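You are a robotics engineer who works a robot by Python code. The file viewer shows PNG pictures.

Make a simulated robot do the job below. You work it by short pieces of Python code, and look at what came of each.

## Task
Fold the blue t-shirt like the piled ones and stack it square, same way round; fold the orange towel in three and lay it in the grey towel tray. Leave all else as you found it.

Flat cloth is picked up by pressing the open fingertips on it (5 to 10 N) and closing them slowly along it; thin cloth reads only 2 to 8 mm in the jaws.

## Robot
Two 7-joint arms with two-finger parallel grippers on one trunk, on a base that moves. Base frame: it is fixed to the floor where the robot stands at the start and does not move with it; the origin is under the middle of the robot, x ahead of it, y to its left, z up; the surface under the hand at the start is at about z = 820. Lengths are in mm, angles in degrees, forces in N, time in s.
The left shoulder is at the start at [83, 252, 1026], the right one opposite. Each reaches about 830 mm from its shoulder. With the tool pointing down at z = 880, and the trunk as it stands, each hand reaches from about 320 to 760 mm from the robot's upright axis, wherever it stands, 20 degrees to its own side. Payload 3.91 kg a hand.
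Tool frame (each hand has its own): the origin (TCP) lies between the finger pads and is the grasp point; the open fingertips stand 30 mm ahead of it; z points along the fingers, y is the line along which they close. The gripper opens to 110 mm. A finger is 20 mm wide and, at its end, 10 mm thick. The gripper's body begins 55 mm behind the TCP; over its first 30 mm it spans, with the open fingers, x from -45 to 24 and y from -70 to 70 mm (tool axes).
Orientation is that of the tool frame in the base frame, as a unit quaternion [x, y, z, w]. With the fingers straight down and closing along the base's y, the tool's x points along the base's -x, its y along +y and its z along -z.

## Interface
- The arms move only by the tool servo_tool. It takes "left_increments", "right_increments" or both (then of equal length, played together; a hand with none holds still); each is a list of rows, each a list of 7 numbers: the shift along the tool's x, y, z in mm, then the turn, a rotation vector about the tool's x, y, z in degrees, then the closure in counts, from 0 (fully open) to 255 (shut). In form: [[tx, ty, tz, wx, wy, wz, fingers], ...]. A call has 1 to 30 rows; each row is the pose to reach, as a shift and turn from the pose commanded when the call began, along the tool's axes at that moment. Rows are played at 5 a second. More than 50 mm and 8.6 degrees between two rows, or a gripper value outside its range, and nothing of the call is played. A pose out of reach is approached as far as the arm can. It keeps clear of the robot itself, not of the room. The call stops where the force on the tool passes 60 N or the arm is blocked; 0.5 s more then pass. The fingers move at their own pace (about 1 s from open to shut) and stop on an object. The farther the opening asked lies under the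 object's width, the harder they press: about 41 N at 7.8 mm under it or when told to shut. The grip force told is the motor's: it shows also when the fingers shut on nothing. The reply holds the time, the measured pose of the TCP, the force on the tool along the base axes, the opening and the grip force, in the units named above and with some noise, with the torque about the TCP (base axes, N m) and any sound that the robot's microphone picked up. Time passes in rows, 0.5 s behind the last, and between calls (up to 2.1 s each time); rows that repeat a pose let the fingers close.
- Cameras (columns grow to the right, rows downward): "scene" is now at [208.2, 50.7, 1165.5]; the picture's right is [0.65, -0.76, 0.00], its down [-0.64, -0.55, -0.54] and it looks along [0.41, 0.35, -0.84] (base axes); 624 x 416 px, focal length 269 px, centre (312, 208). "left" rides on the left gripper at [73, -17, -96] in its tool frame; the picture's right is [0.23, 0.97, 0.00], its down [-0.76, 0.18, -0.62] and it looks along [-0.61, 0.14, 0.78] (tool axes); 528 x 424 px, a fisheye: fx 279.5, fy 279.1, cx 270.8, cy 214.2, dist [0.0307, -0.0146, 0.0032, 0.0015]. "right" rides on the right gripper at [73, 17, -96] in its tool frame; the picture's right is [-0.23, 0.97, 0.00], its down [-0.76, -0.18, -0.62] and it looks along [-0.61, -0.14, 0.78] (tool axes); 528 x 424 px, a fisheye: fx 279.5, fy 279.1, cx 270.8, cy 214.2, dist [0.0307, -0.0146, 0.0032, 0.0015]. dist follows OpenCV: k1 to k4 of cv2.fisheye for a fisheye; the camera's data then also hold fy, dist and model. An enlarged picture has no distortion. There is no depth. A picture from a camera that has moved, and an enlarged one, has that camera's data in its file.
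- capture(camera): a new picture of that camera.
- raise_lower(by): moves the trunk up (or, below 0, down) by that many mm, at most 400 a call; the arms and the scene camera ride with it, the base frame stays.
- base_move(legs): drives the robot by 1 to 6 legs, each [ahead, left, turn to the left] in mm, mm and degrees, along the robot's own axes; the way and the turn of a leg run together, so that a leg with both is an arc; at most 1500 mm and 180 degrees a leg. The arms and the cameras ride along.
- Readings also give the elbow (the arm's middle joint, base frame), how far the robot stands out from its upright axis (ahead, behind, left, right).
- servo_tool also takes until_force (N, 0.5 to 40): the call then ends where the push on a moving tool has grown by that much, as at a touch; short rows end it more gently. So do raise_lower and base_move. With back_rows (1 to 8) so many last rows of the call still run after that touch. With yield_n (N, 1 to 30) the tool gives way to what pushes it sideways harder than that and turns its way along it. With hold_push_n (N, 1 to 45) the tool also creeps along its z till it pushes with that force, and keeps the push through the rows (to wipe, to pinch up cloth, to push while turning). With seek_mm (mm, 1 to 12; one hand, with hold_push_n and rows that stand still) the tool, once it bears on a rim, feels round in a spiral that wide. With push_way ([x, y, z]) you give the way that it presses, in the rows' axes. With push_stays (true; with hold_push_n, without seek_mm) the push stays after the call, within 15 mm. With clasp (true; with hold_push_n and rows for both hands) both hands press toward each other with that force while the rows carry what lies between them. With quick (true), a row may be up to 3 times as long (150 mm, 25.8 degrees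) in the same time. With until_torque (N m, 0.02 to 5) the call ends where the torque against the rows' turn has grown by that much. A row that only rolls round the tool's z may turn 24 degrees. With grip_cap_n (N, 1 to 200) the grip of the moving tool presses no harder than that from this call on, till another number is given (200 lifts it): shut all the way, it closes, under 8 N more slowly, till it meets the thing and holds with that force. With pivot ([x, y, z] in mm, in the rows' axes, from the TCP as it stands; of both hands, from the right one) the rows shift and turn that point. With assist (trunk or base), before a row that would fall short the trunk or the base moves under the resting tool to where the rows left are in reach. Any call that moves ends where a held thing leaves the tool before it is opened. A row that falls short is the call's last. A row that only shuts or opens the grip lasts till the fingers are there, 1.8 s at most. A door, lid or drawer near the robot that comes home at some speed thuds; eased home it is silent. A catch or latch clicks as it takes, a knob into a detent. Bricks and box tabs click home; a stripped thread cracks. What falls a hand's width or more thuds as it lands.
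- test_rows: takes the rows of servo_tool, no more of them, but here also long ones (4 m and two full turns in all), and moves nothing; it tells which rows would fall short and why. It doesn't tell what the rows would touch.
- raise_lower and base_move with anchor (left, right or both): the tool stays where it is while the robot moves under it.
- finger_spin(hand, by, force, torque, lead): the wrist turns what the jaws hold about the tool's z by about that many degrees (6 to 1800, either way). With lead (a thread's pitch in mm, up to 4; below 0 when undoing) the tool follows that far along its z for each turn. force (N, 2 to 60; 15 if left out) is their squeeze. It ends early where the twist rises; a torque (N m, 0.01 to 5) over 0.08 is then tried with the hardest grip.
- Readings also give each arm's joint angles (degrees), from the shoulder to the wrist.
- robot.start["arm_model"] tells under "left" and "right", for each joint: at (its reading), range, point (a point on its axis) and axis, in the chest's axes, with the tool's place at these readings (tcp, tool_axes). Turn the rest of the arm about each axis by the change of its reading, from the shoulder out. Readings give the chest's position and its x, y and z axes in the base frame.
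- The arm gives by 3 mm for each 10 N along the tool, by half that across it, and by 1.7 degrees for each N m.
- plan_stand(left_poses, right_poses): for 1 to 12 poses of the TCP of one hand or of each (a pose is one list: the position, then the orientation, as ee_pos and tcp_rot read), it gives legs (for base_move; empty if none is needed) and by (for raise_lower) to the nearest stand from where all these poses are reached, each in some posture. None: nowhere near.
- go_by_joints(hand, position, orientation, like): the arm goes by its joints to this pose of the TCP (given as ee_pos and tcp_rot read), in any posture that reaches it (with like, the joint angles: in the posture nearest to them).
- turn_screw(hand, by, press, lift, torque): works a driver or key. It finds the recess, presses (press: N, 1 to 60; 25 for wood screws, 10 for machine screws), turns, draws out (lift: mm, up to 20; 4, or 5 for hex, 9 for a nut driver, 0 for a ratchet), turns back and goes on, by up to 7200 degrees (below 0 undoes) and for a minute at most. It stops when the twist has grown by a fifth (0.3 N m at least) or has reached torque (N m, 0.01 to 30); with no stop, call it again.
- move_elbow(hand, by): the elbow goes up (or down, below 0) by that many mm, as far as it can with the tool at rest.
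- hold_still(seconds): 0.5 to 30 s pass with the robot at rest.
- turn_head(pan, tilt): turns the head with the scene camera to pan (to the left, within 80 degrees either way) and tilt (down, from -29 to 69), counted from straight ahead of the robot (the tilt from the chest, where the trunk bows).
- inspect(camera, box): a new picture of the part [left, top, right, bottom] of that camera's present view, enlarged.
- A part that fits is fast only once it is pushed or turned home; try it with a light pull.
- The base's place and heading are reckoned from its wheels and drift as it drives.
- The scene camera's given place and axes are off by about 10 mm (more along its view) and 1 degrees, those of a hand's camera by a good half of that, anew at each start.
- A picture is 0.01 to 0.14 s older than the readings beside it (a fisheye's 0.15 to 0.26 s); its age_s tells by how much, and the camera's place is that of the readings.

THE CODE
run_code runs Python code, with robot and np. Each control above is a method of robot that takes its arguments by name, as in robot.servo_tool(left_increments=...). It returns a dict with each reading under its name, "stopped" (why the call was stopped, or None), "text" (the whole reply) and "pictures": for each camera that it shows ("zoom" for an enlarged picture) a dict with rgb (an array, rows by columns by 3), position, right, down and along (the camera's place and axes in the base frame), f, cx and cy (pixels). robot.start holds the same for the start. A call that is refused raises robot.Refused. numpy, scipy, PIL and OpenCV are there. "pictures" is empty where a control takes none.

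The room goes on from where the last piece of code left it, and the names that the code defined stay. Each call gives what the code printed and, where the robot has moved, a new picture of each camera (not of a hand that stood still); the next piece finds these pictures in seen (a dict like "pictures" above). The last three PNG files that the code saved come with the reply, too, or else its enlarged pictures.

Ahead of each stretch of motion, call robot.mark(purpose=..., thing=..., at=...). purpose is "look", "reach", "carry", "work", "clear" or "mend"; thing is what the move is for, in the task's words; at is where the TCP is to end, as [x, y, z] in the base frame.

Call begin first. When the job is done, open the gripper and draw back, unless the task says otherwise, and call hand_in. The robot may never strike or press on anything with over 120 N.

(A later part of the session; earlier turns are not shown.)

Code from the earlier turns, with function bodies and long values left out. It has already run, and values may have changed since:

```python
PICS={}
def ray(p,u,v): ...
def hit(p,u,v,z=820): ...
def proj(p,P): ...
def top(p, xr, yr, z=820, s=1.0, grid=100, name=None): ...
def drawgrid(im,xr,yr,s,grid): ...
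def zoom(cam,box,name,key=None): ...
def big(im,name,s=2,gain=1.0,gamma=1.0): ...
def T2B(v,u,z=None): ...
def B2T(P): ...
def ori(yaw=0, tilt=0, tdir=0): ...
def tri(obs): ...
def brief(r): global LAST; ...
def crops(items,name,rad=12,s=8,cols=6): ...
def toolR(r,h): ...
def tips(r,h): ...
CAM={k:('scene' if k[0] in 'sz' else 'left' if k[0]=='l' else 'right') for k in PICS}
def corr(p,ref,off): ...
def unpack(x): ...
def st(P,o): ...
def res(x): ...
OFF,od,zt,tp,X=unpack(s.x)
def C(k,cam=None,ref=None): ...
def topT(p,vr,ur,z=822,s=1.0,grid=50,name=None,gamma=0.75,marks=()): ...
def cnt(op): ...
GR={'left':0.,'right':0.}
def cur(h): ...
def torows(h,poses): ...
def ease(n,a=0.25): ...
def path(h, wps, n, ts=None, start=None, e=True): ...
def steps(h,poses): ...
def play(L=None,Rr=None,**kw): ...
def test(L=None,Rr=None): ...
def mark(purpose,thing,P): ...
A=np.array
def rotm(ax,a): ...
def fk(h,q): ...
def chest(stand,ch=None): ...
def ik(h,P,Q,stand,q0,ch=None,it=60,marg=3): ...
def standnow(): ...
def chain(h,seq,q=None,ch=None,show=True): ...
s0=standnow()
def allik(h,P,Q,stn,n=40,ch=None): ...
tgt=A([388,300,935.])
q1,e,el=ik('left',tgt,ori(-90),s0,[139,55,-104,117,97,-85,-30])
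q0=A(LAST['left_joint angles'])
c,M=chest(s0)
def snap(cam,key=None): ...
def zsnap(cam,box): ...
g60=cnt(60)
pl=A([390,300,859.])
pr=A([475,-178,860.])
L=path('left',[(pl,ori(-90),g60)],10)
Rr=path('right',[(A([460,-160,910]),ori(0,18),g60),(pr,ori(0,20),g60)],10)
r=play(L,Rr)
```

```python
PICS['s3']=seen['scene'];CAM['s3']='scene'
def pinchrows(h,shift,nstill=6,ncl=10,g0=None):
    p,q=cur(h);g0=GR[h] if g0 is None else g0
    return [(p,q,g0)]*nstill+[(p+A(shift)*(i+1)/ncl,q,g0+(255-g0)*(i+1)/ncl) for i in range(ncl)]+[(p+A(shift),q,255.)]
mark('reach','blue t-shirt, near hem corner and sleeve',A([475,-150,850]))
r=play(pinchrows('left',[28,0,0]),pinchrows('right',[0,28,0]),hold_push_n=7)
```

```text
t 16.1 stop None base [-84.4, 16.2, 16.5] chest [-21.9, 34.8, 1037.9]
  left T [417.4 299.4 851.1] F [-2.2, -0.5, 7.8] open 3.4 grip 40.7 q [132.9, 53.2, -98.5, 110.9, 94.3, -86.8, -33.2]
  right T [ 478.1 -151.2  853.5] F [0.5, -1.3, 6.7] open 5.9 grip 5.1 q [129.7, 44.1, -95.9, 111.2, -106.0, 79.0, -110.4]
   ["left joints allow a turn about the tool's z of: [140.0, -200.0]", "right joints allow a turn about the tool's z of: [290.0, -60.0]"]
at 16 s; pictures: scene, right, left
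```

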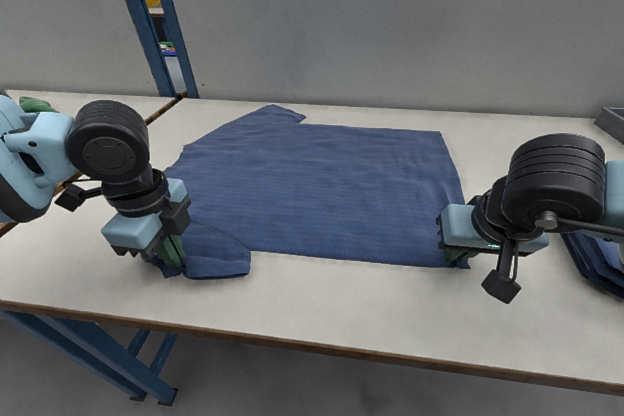

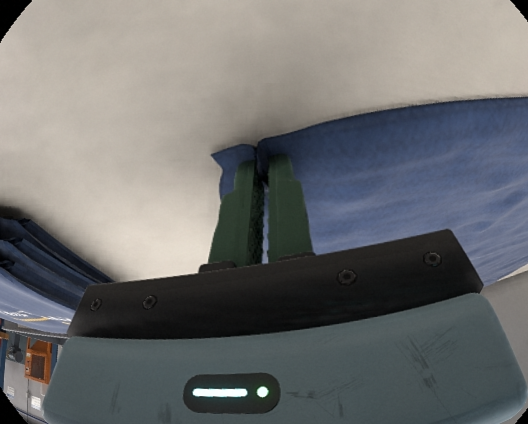

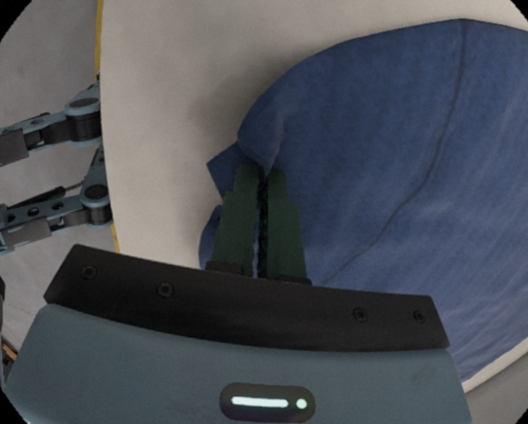

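```python
L=path('left',[(A([405,299,875]),ori(-90),255),(A([350,299,895]),ori(-90),255),(A([263,299,900]),ori(-90),255)],11,ts=[0.2,0.52,1])
Rr=path('right',[(A([466,-152,875]),ori(0,17),255),(A([411,-152,893]),ori(0,8),255),(A([324,-152,895]),ori(0,0),255)],11,ts=[0.2,0.52,1])
print(steps('left',L),steps('right',Rr));test(L,Rr)
mark('work','blue t-shirt',A([263,299,900]))
r=play(L,Rr)
topT(snap('scene','s4'),(200,1100),(-400,600),name='a.png');
```

```text
[23.   0.1] [22.9  3.2]
every row is in reach
t 18.7 stop None base [-84.3, 16.2, 16.5] chest [-20.4, 35.6, 1036.3]
  left T [263.9 298.9 896.6] F [0.2, 0.0, -0.2] open 3.4 grip 41.0 q [141.3, 67.1, -93.9, 142.2, 103.4, -92.2, -14.7]
  right T [ 324.8 -152.   891.4] F [0.6, 0.4, -0.4] open 3.6 grip 40.8 q [135.5, 50.1, -91.2, 129.3, -79.6, 91.3, -100.6]
   ["left joints allow a turn about the tool's z of: [160.0, -190.0]", "right joints allow a turn about the tool's z of: [270.0, -70.0]"]
at 19 s; pictures: scene, right, left, a.png
```

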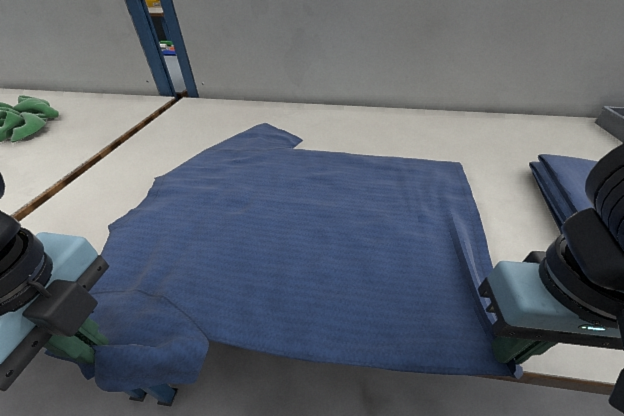

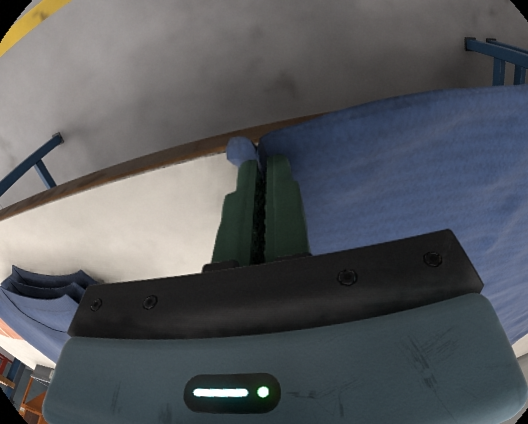

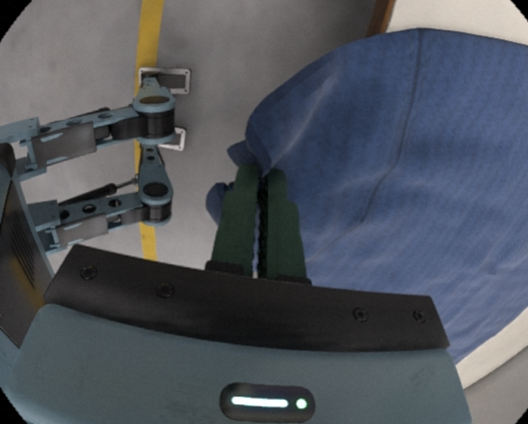

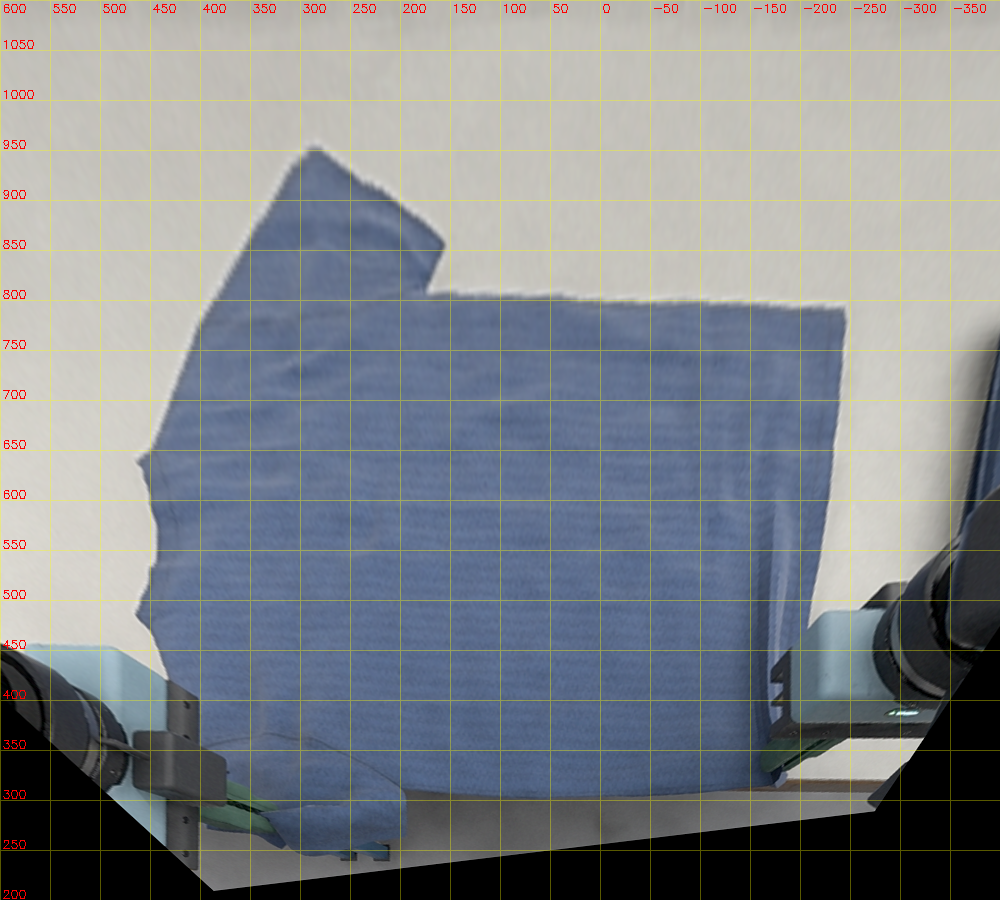

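```python
def tipP(tip,Q): return A(tip,float)-30*B2T(Q.apply([0,0,1]))
def wp(tip,Q,g=255): return (tipP(tip,Q),Q,g)
for tl_,tr_ in ((-20,-50),(-15,-42),(-10,-35)):
    L=path('left',[wp([320,298,915],ori(-90)),wp([414,296,935],ori(-90,tl_/3)),wp([505,292,900],ori(-90,tl_*.7)),wp([560,289,835],ori(-90,tl_))],16,ts=[.22,.48,.74,1])
    Rr=path('right',[wp([352,-153,880],ori(0,tr_*.25)),wp([397,-154,888],ori(0,tr_*.5)),wp([445,-156,872],ori(0,tr_*.8)),wp([478,-158,838],ori(0,tr_))],16,ts=[.22,.48,.74,1])
    print(steps('left',L),steps('right',Rr));test(L,Rr)
z=zsnap('scene',[420,200,600,400]);big(z['rgb'],'a.png',2,1,.7)
z=zsnap('scene',[20,260,240,410]);big(z['rgb'],'b.png',2,1,.7)
```

```text
[32.   2.2] [18.5  4.5]
right hand would fall short: row 14, 15, 16 (row 14: joint 3, 6 at its end (1 is at the shoulder); short by 9.0 mm and 2.0 degrees; no clear posture reaches the last pose from here; it does with the base 100.0 mm ahead and 0.0 to the left; it does with the tool turned by [19.0, -16.0, -16.0] degrees about the base axes; with assist the robot looks for a place from which the rows are in reach)
[31.7  1.6] [18.1  3.7]
every row is in reach
[31.4  1.1] [17.7  3.1]
every row is in reach
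at 19 s; pictures: scene, a.png, b.png
```

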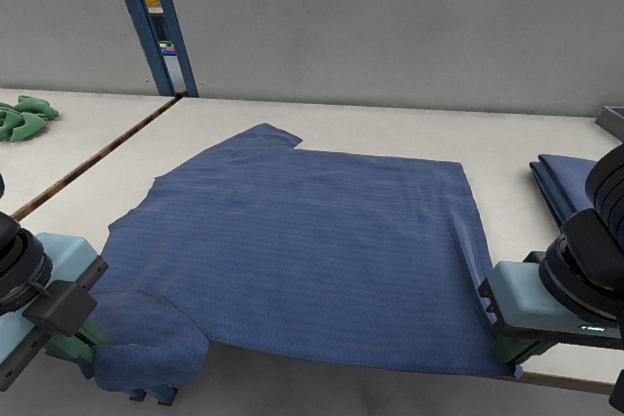

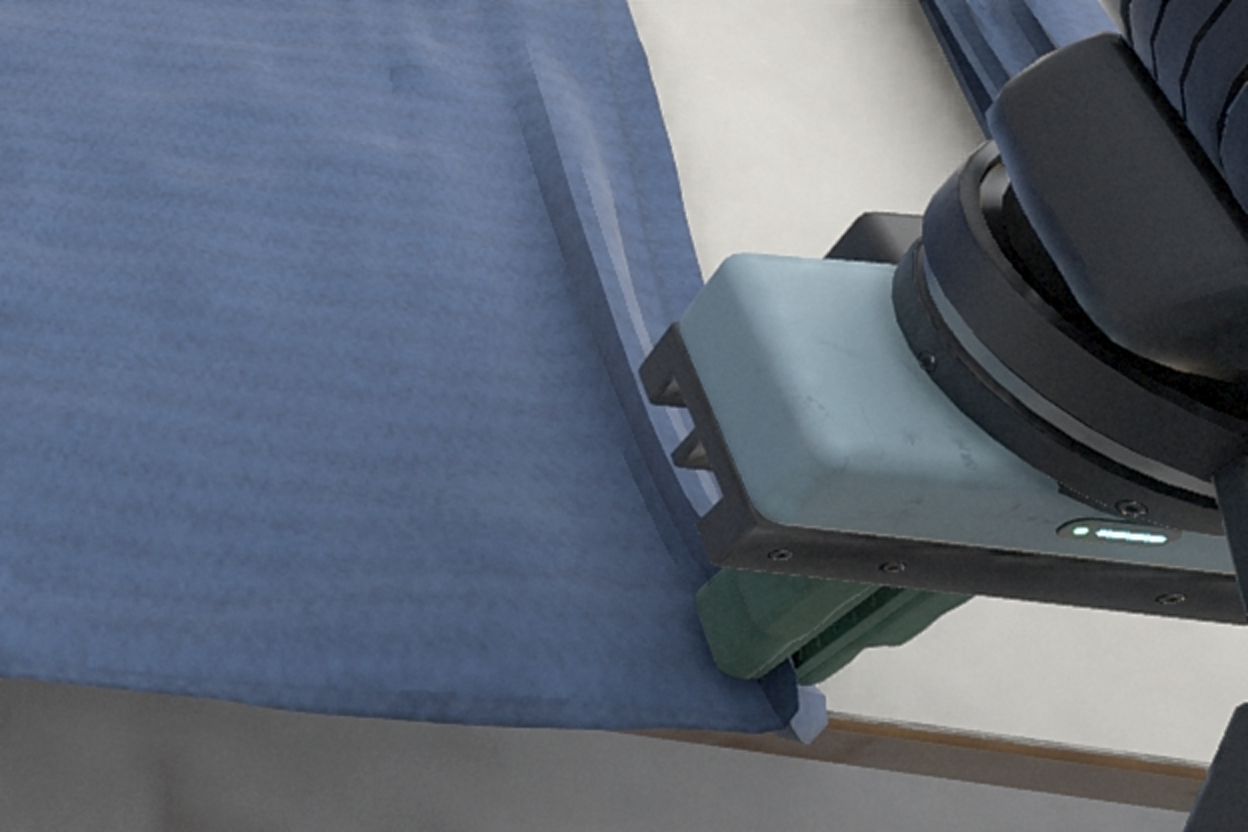

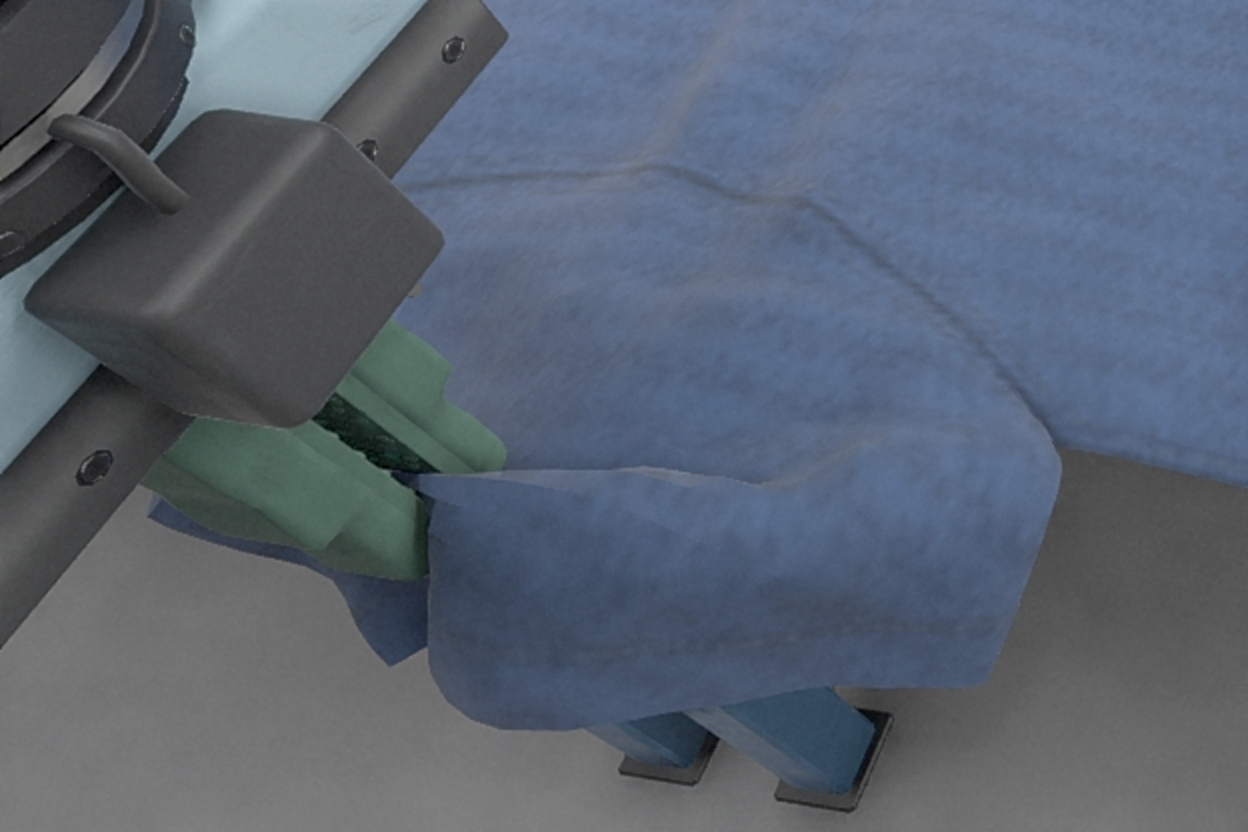

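```python
tl_,tr_=-15,-42
L=path('left',[wp([318,298,922],ori(-90)),wp([414,296,952],ori(-90,tl_/3)),wp([508,292,912],ori(-90,tl_*.7)),wp([560,289,836],ori(-90,tl_))],17,ts=[.22,.48,.74,1])
Rr=path('right',[wp([350,-153,882],ori(0,tr_*.25)),wp([397,-154,893],ori(0,tr_*.5)),wp([447,-156,875],ori(0,tr_*.8)),wp([478,-158,840],ori(0,tr_))],17,ts=[.22,.48,.74,1])
mark('work','blue t-shirt, near side fold',L[-1][0])
r=play(L,Rr)
topT(snap('scene','s5'),(250,1000),(-350,550),s=1.3,name='a.png');
```

```text
t 23.0 stop None base [-84.4, 16.2, 16.5] chest [-21.0, 35.3, 1037.2]
  left T [567.7 288.5 866. ] F [-0.5, 0.1, 0.3] open 3.4 grip 41.2 q [129.3, 22.1, -97.1, 47.3, 103.2, -102.6, -64.8]
  right T [ 497.7 -157.   863.1] F [-0.6, -1.5, 1.9] open 3.4 grip 40.8 q [133.3, 11.1, -124.5, 40.8, -42.0, 115.1, -155.0]
   ["left joints allow a turn about the tool's z of: [100.0, -240.0]", "right joints allow a turn about the tool's z of: [330.0, -10.0]"]
at 23 s; pictures: scene, right, left, a.png
```

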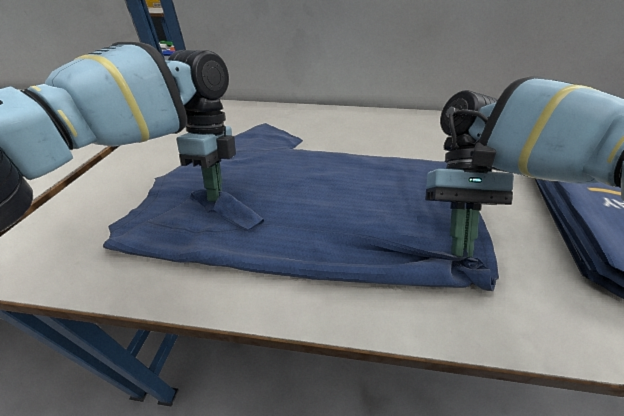

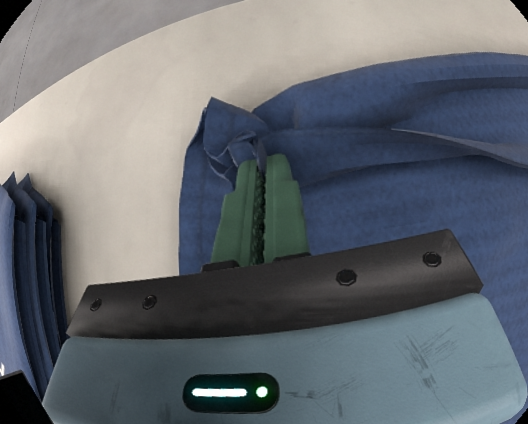

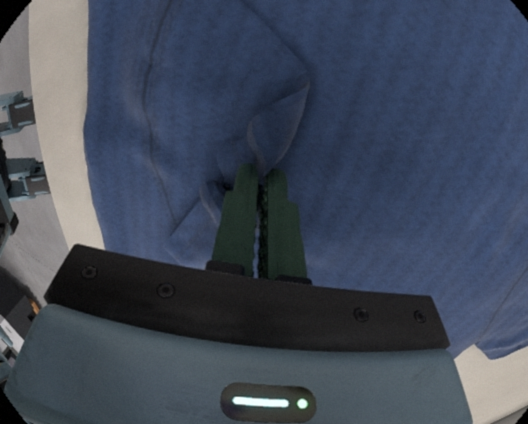

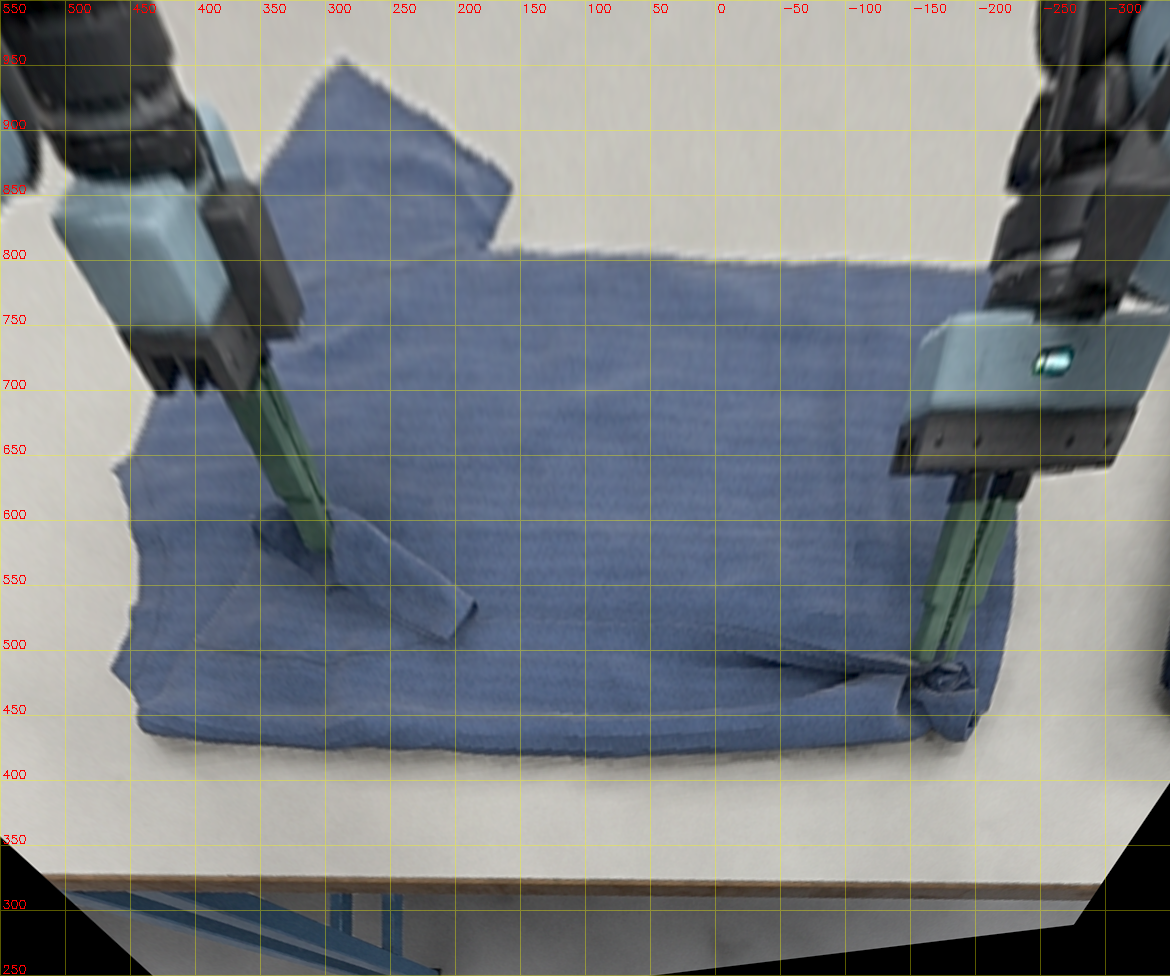

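```python
z=zsnap('scene',[360,210,520,310]);big(z['rgb'],'a.png',2,1,.6)
z=zsnap('scene',[90,160,290,290]);big(z['rgb'],'b.png',2,1,.6)
z=zsnap('right',[160,40,400,220]);big(z['rgb'],'c.png',2,1,.6)
```

```text
at 23 s; pictures: a.png, b.png, c.png
```

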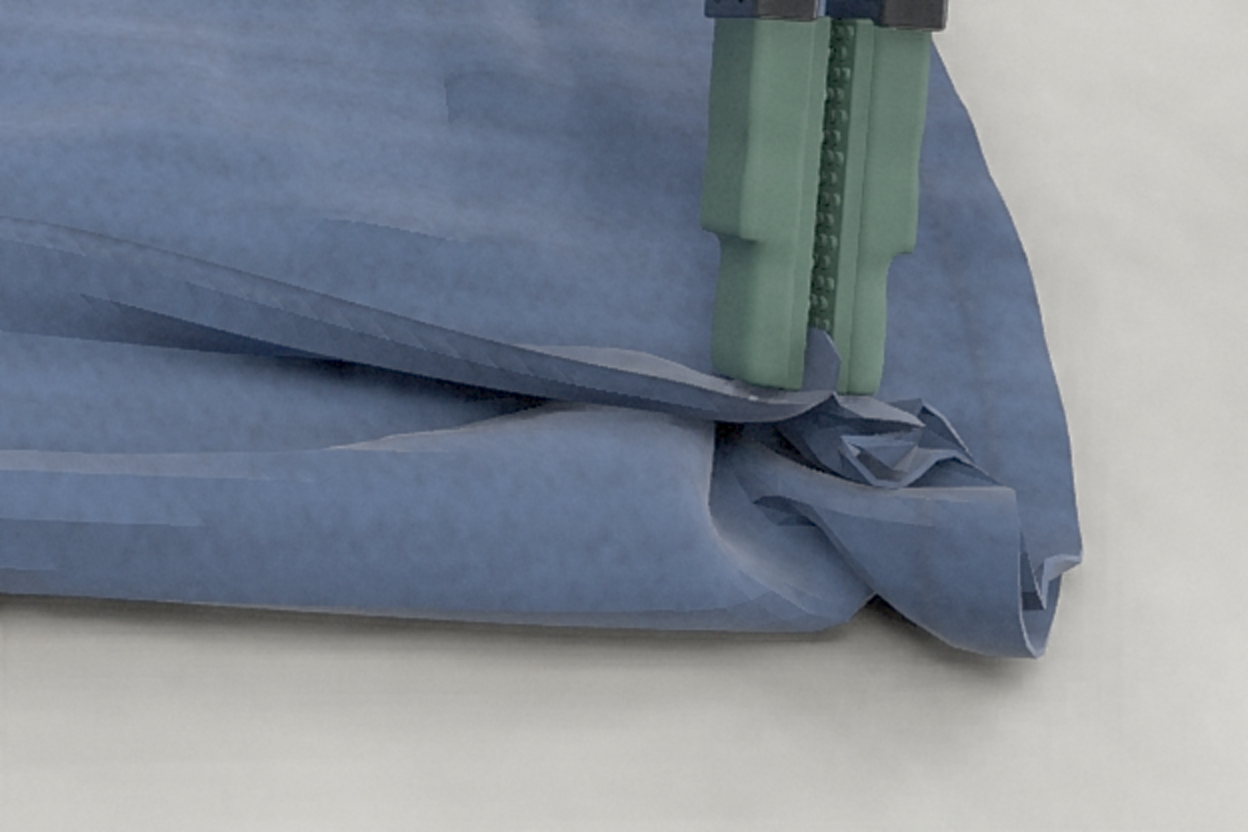

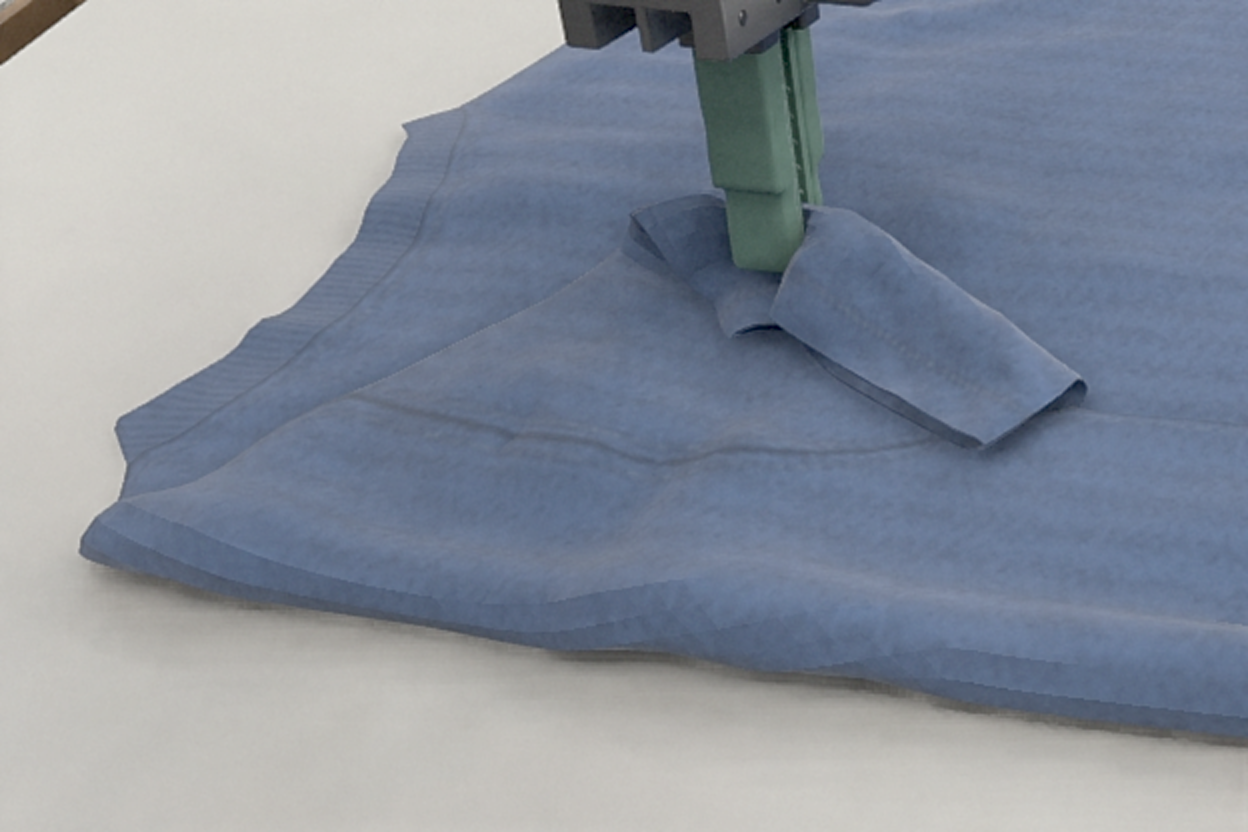

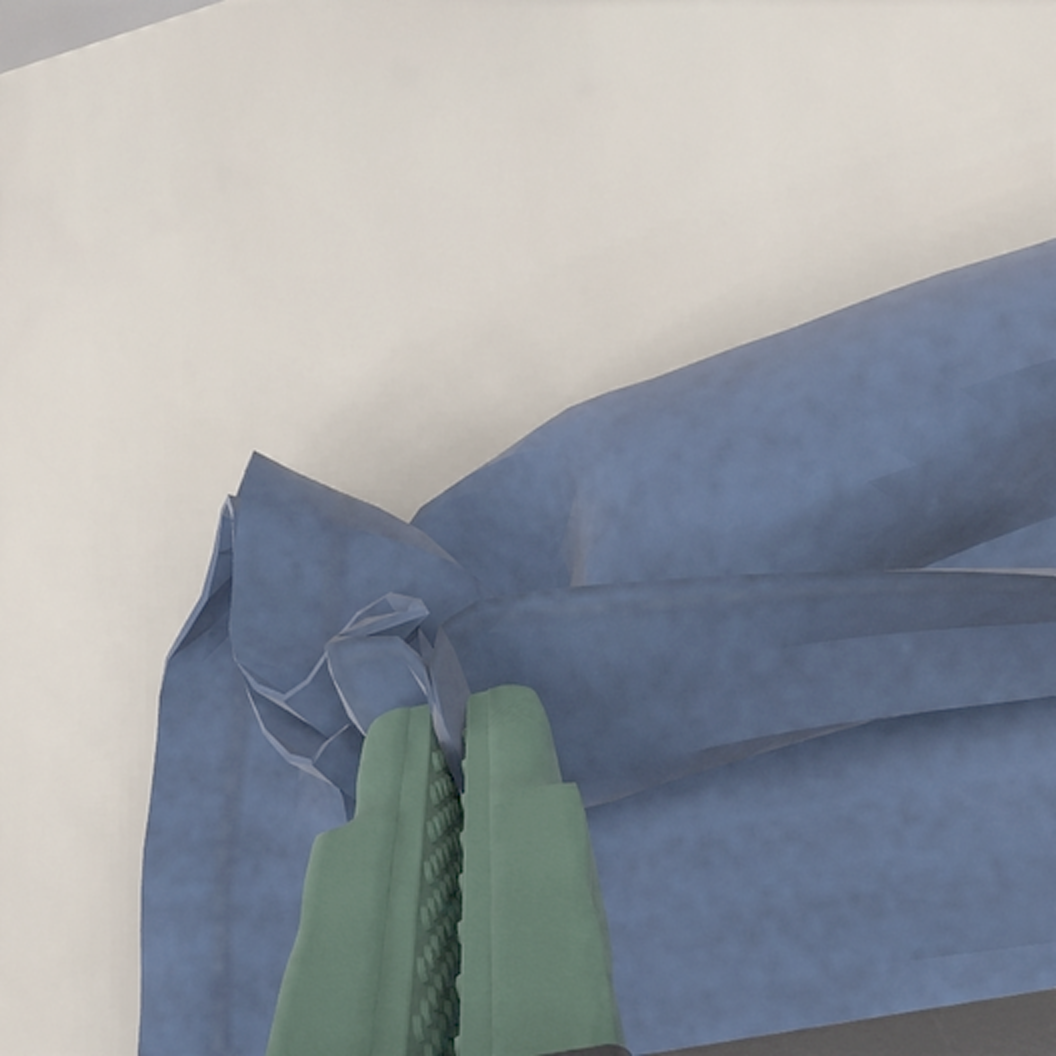

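```python
pL,qL=cur('left');pR,qR=cur('right')
L=path('left',[(pL+[0,0,4],qL,cnt(25)),(pL+[12,0,25],ori(-90,-10),cnt(45)),(A([570,295,950]),ori(-90,0),g60)],11,ts=[.25,.5,1],e=False)
Rr=path('right',[(pR+[-8,-12,4],ori(0,-40),cnt(30)),(pR+[-4,-26,22],ori(0,-35),g60),(A([520,-200,950]),ori(0,-5),g60)],11,ts=[.25,.5,1],e=False)
print(steps('left',L),steps('right',Rr))
mark('clear','blue t-shirt',L[-1][0])
r=play(L,Rr)
topT(snap('scene','s6'),(250,1000),(-350,550),s=1.3,name='a.png');
z=zsnap('scene',[360,210,520,310]);big(z['rgb'],'b.png',2,1,.6)
```

```text
[13.3  1.8] [16.3  5.5]
t 26.2 stop None base [-84.3, 16.2, 16.5] chest [-20.9, 35.3, 1036.9]
  left T [570.1 295.  950.4] F [-0.5, 0.5, -0.3] open 60.4 grip 0.1 q [138.7, 30.6, -95.6, 63.9, 100.0, -96.9, -57.0]
  right T [ 520.7 -200.   949.2] F [0.3, 0.2, -0.1] open 59.7 grip 0.1 q [152.0, 31.7, -117.3, 75.5, -61.3, 89.2, -143.2]
   ["left joints allow a turn about the tool's z of: [110.0, -230.0]", "right joints allow a turn about the tool's z of: [320.0, -30.0]"]
at 26 s; pictures: scene, right, left, a.png, b.png
```

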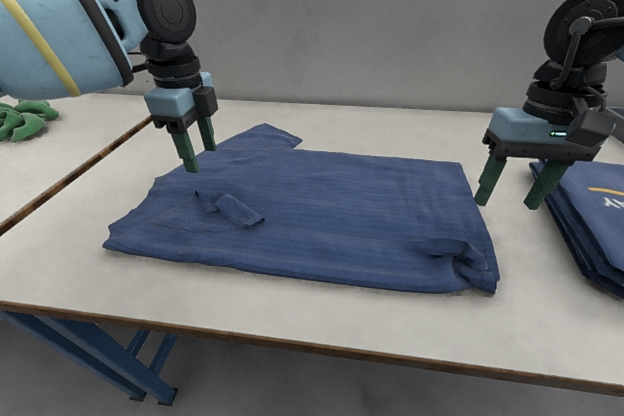

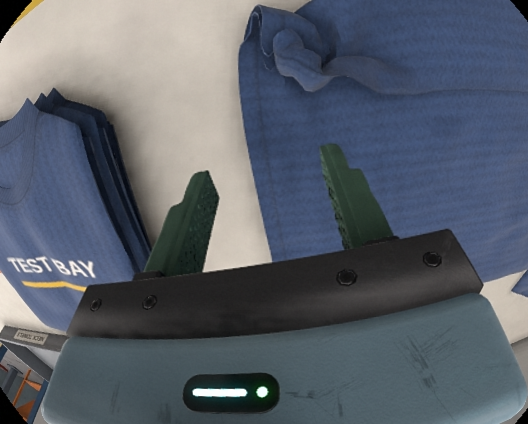

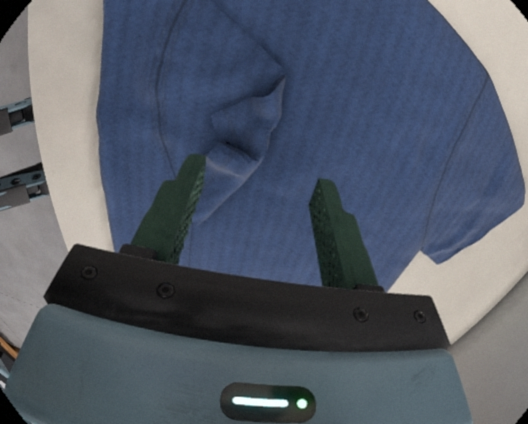

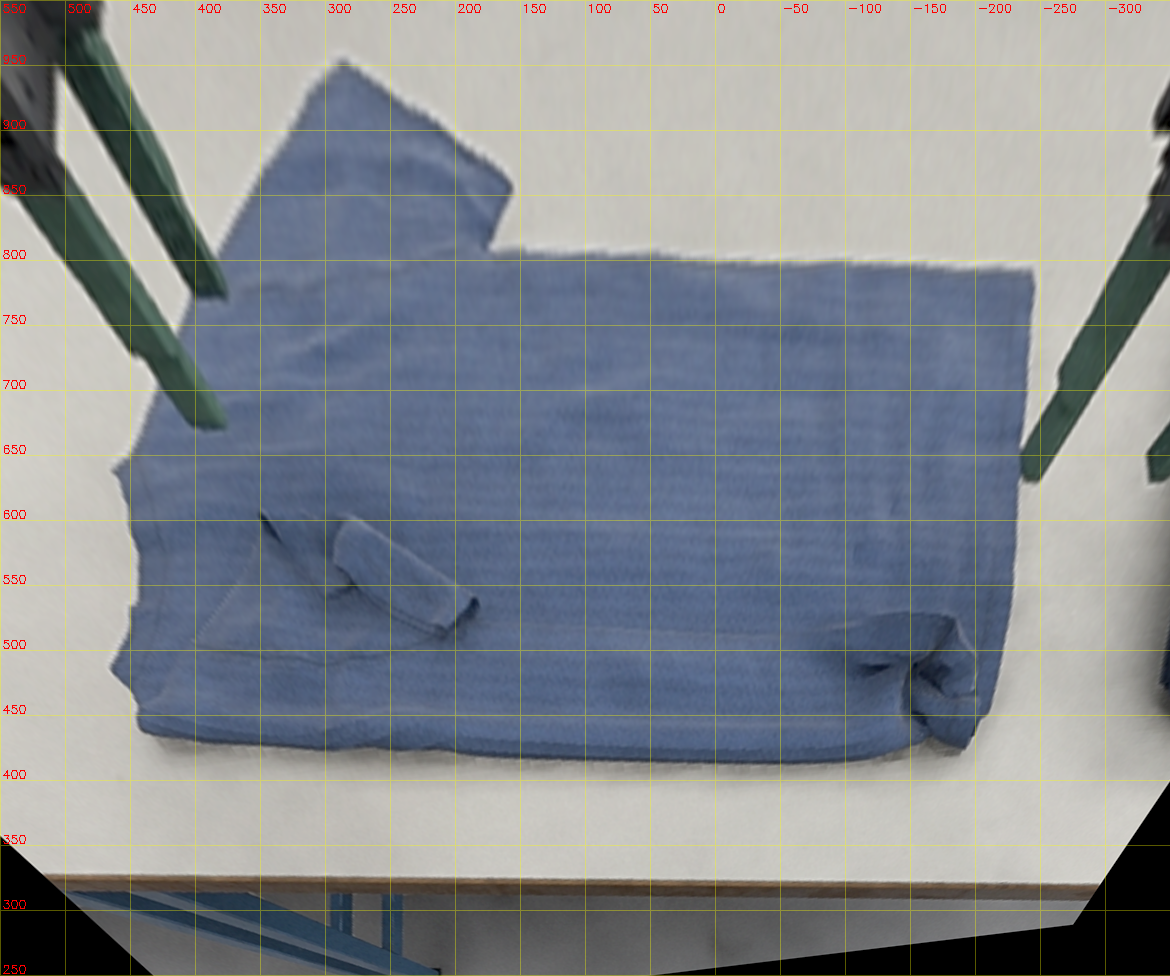

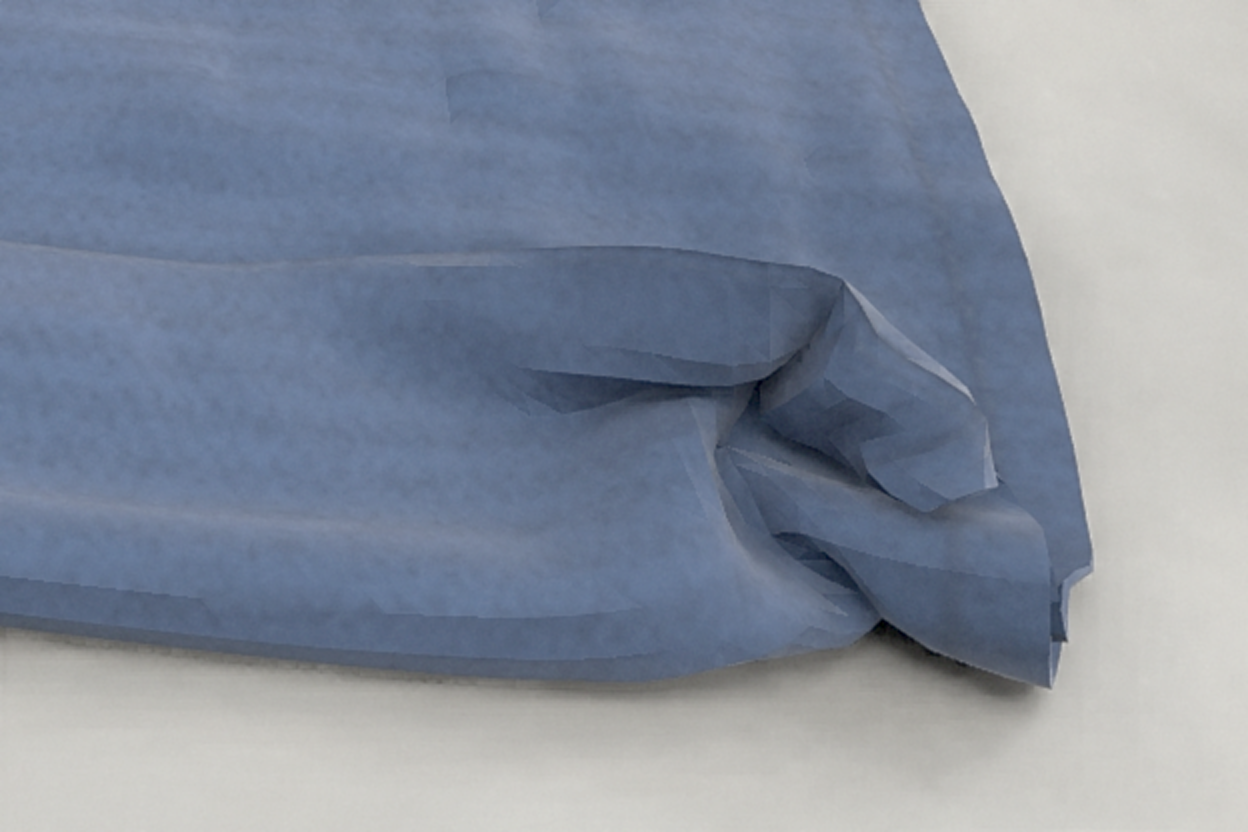

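```python
zr=zsnap('right',[225,0,365,120]);big(zr['rgb'],'a.png',2,1,.55)
zs=zsnap('scene',[415,225,515,305]);big(zs['rgb'],'b.png',2,1,.55)
topT(zr,(380,560),(-260,-60),z=835,s=5,grid=20,name='c.png',gamma=.55);
```

```text
at 26 s; pictures: a.png, b.png, c.png
```

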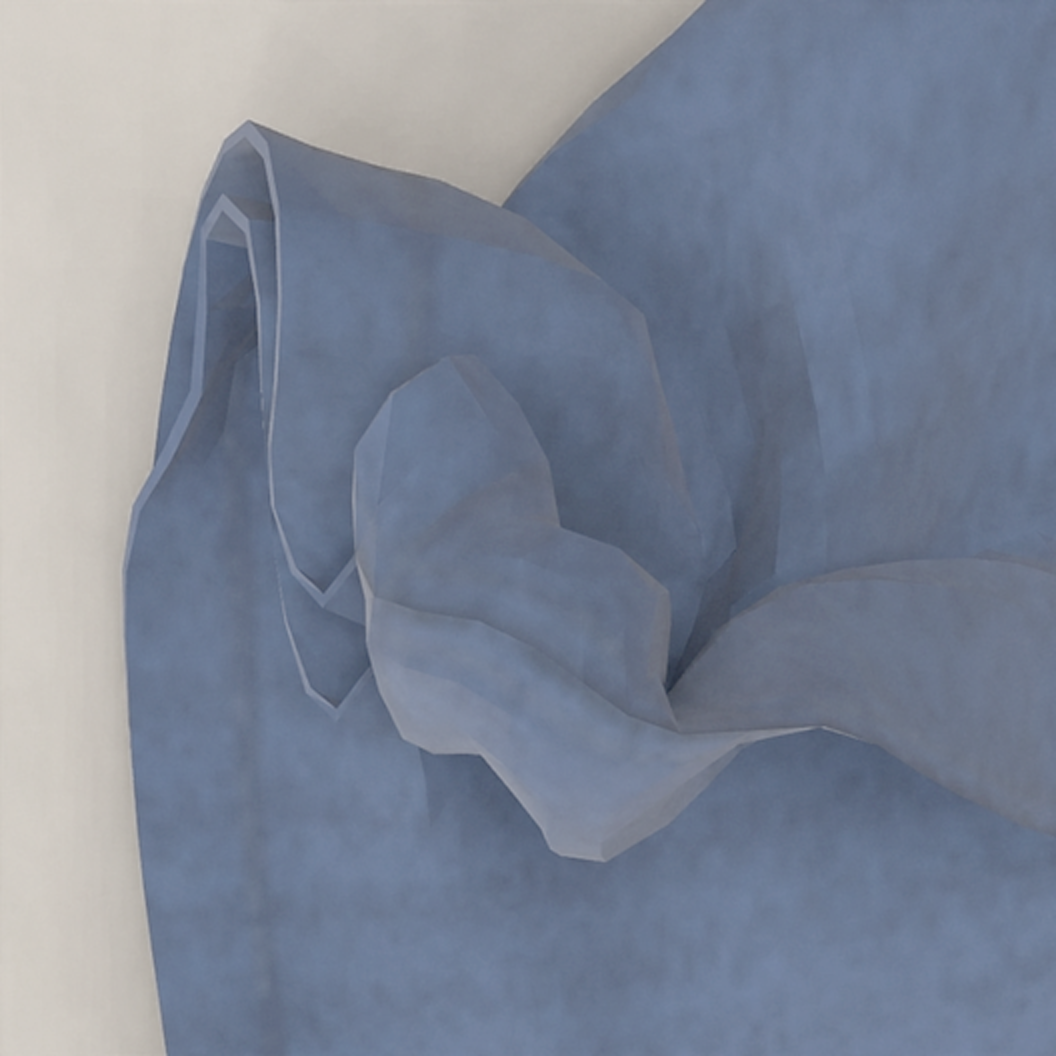

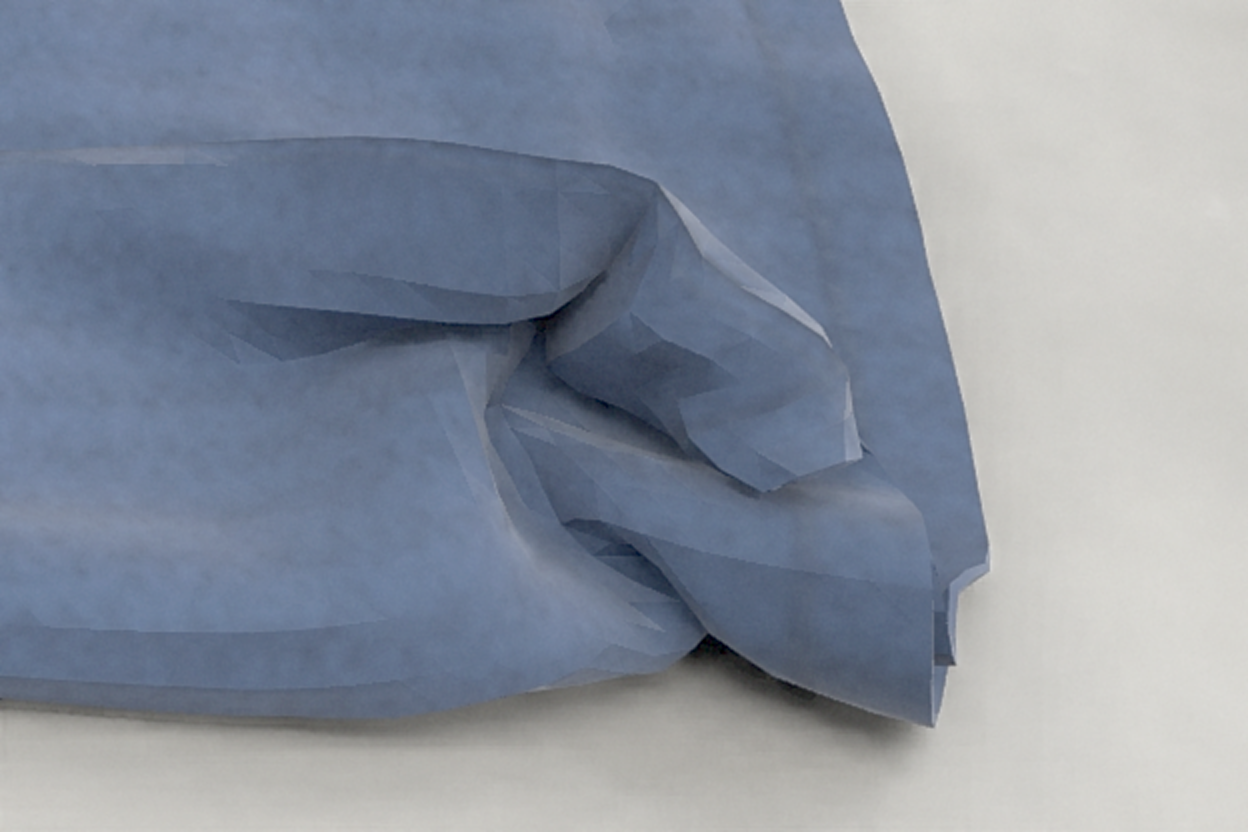

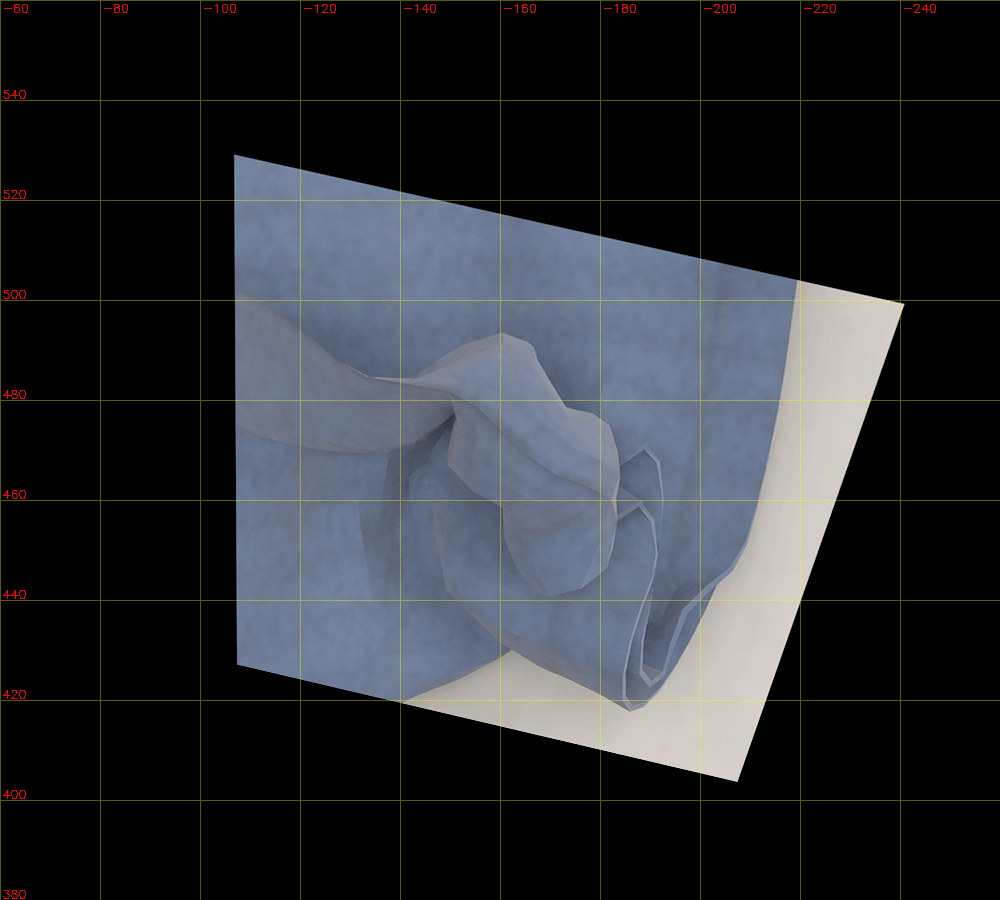

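```python
def triT(*obs):
    X,e=tri(obs);return B2T(X).round(1),e
for nm,a,b in [('tip',(455,355),(765,492)),('fold',(249,121),(933,726)),('crotch',(500,207),(706,633)),('peak',(675,725),(655,182)),('peak2',(745,742),(655,182)),('peak3',(600,860),(655,182)),('r',(375,600),(832,348)),('r2',(390,395),(862,460)),('m',(558,527),(632,312)),('hemk',(133,508),(990,565))]:
    print(nm,triT((zr,a[0]/2,a[1]/2),(zs,b[0]/2,b[1]/2)))
```

```text
tip (array([ 442.7, -168.4,  845.1]), [1.6, 1.6])
fold (array([ 417.2, -186. ,  831.5]), [0.0, 0.0])
crotch (array([ 429.8, -161.4,  829.3]), [0.6, 0.6])
peak (array([ 478. , -154.2,  869.6]), [1.1, 1.1])
peak2 (array([ 478.3, -150.4,  872.3]), [2.2, 2.2])
peak3 (array([ 490.3, -162.2,  857. ]), [0.8, 0.8])
r (array([ 461.7, -180.3,  855. ]), [2.1, 2.1])
r2 (array([ 444.1, -176.8,  853.8]), [0.1, 0.1])
m (array([ 462.6, -157.3,  854.1]), [6.6, 6.6])
hemk (array([ 446.4, -206.4,  829.3]), [0.9, 0.9])
at 26 s; pictures: none, as the robot has not moved
```

```python
p=A([449,-172,871.]);Q=ori(-20)
Rr=path('right',[(p+[5,0,30],Q,cnt(42)),(p,Q,cnt(42))],8)+[(p,Q,cnt(25)),(p,Q,cnt(10)),(p,Q,255.)]
print(steps('right',Rr));test(None,Rr)
mark('mend','blue t-shirt, bunched hem corner',p)
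r=play(None,Rr)
zr=zsnap('right',[160,70,360,230]);big(zr['rgb'],'a.png',2,1,.55)
```

```text
[19.4  4. ]
every row is in reach
t 34.4 stop None base [-84.4, 16.2, 16.5] chest [-20.8, 35.3, 1036.9]
  left T [570.2 294.9 950.1] F [-0.3, 0.3, -0.1] open 60.4 grip 0.1 q [138.7, 30.6, -95.6, 63.8, 100.0, -96.9, -57.0]
  right T [ 449.2 -172.8  870.8] F [0.1, 0.6, 0.3] open 4.8 grip 12.5 q [148.9, 40.5, -117.0, 103.2, -73.8, 75.9, -103.7]
   ["right joints allow a turn about the tool's z of: [280.0, -70.0]"]
at 34 s; pictures: scene, right, a.png
```

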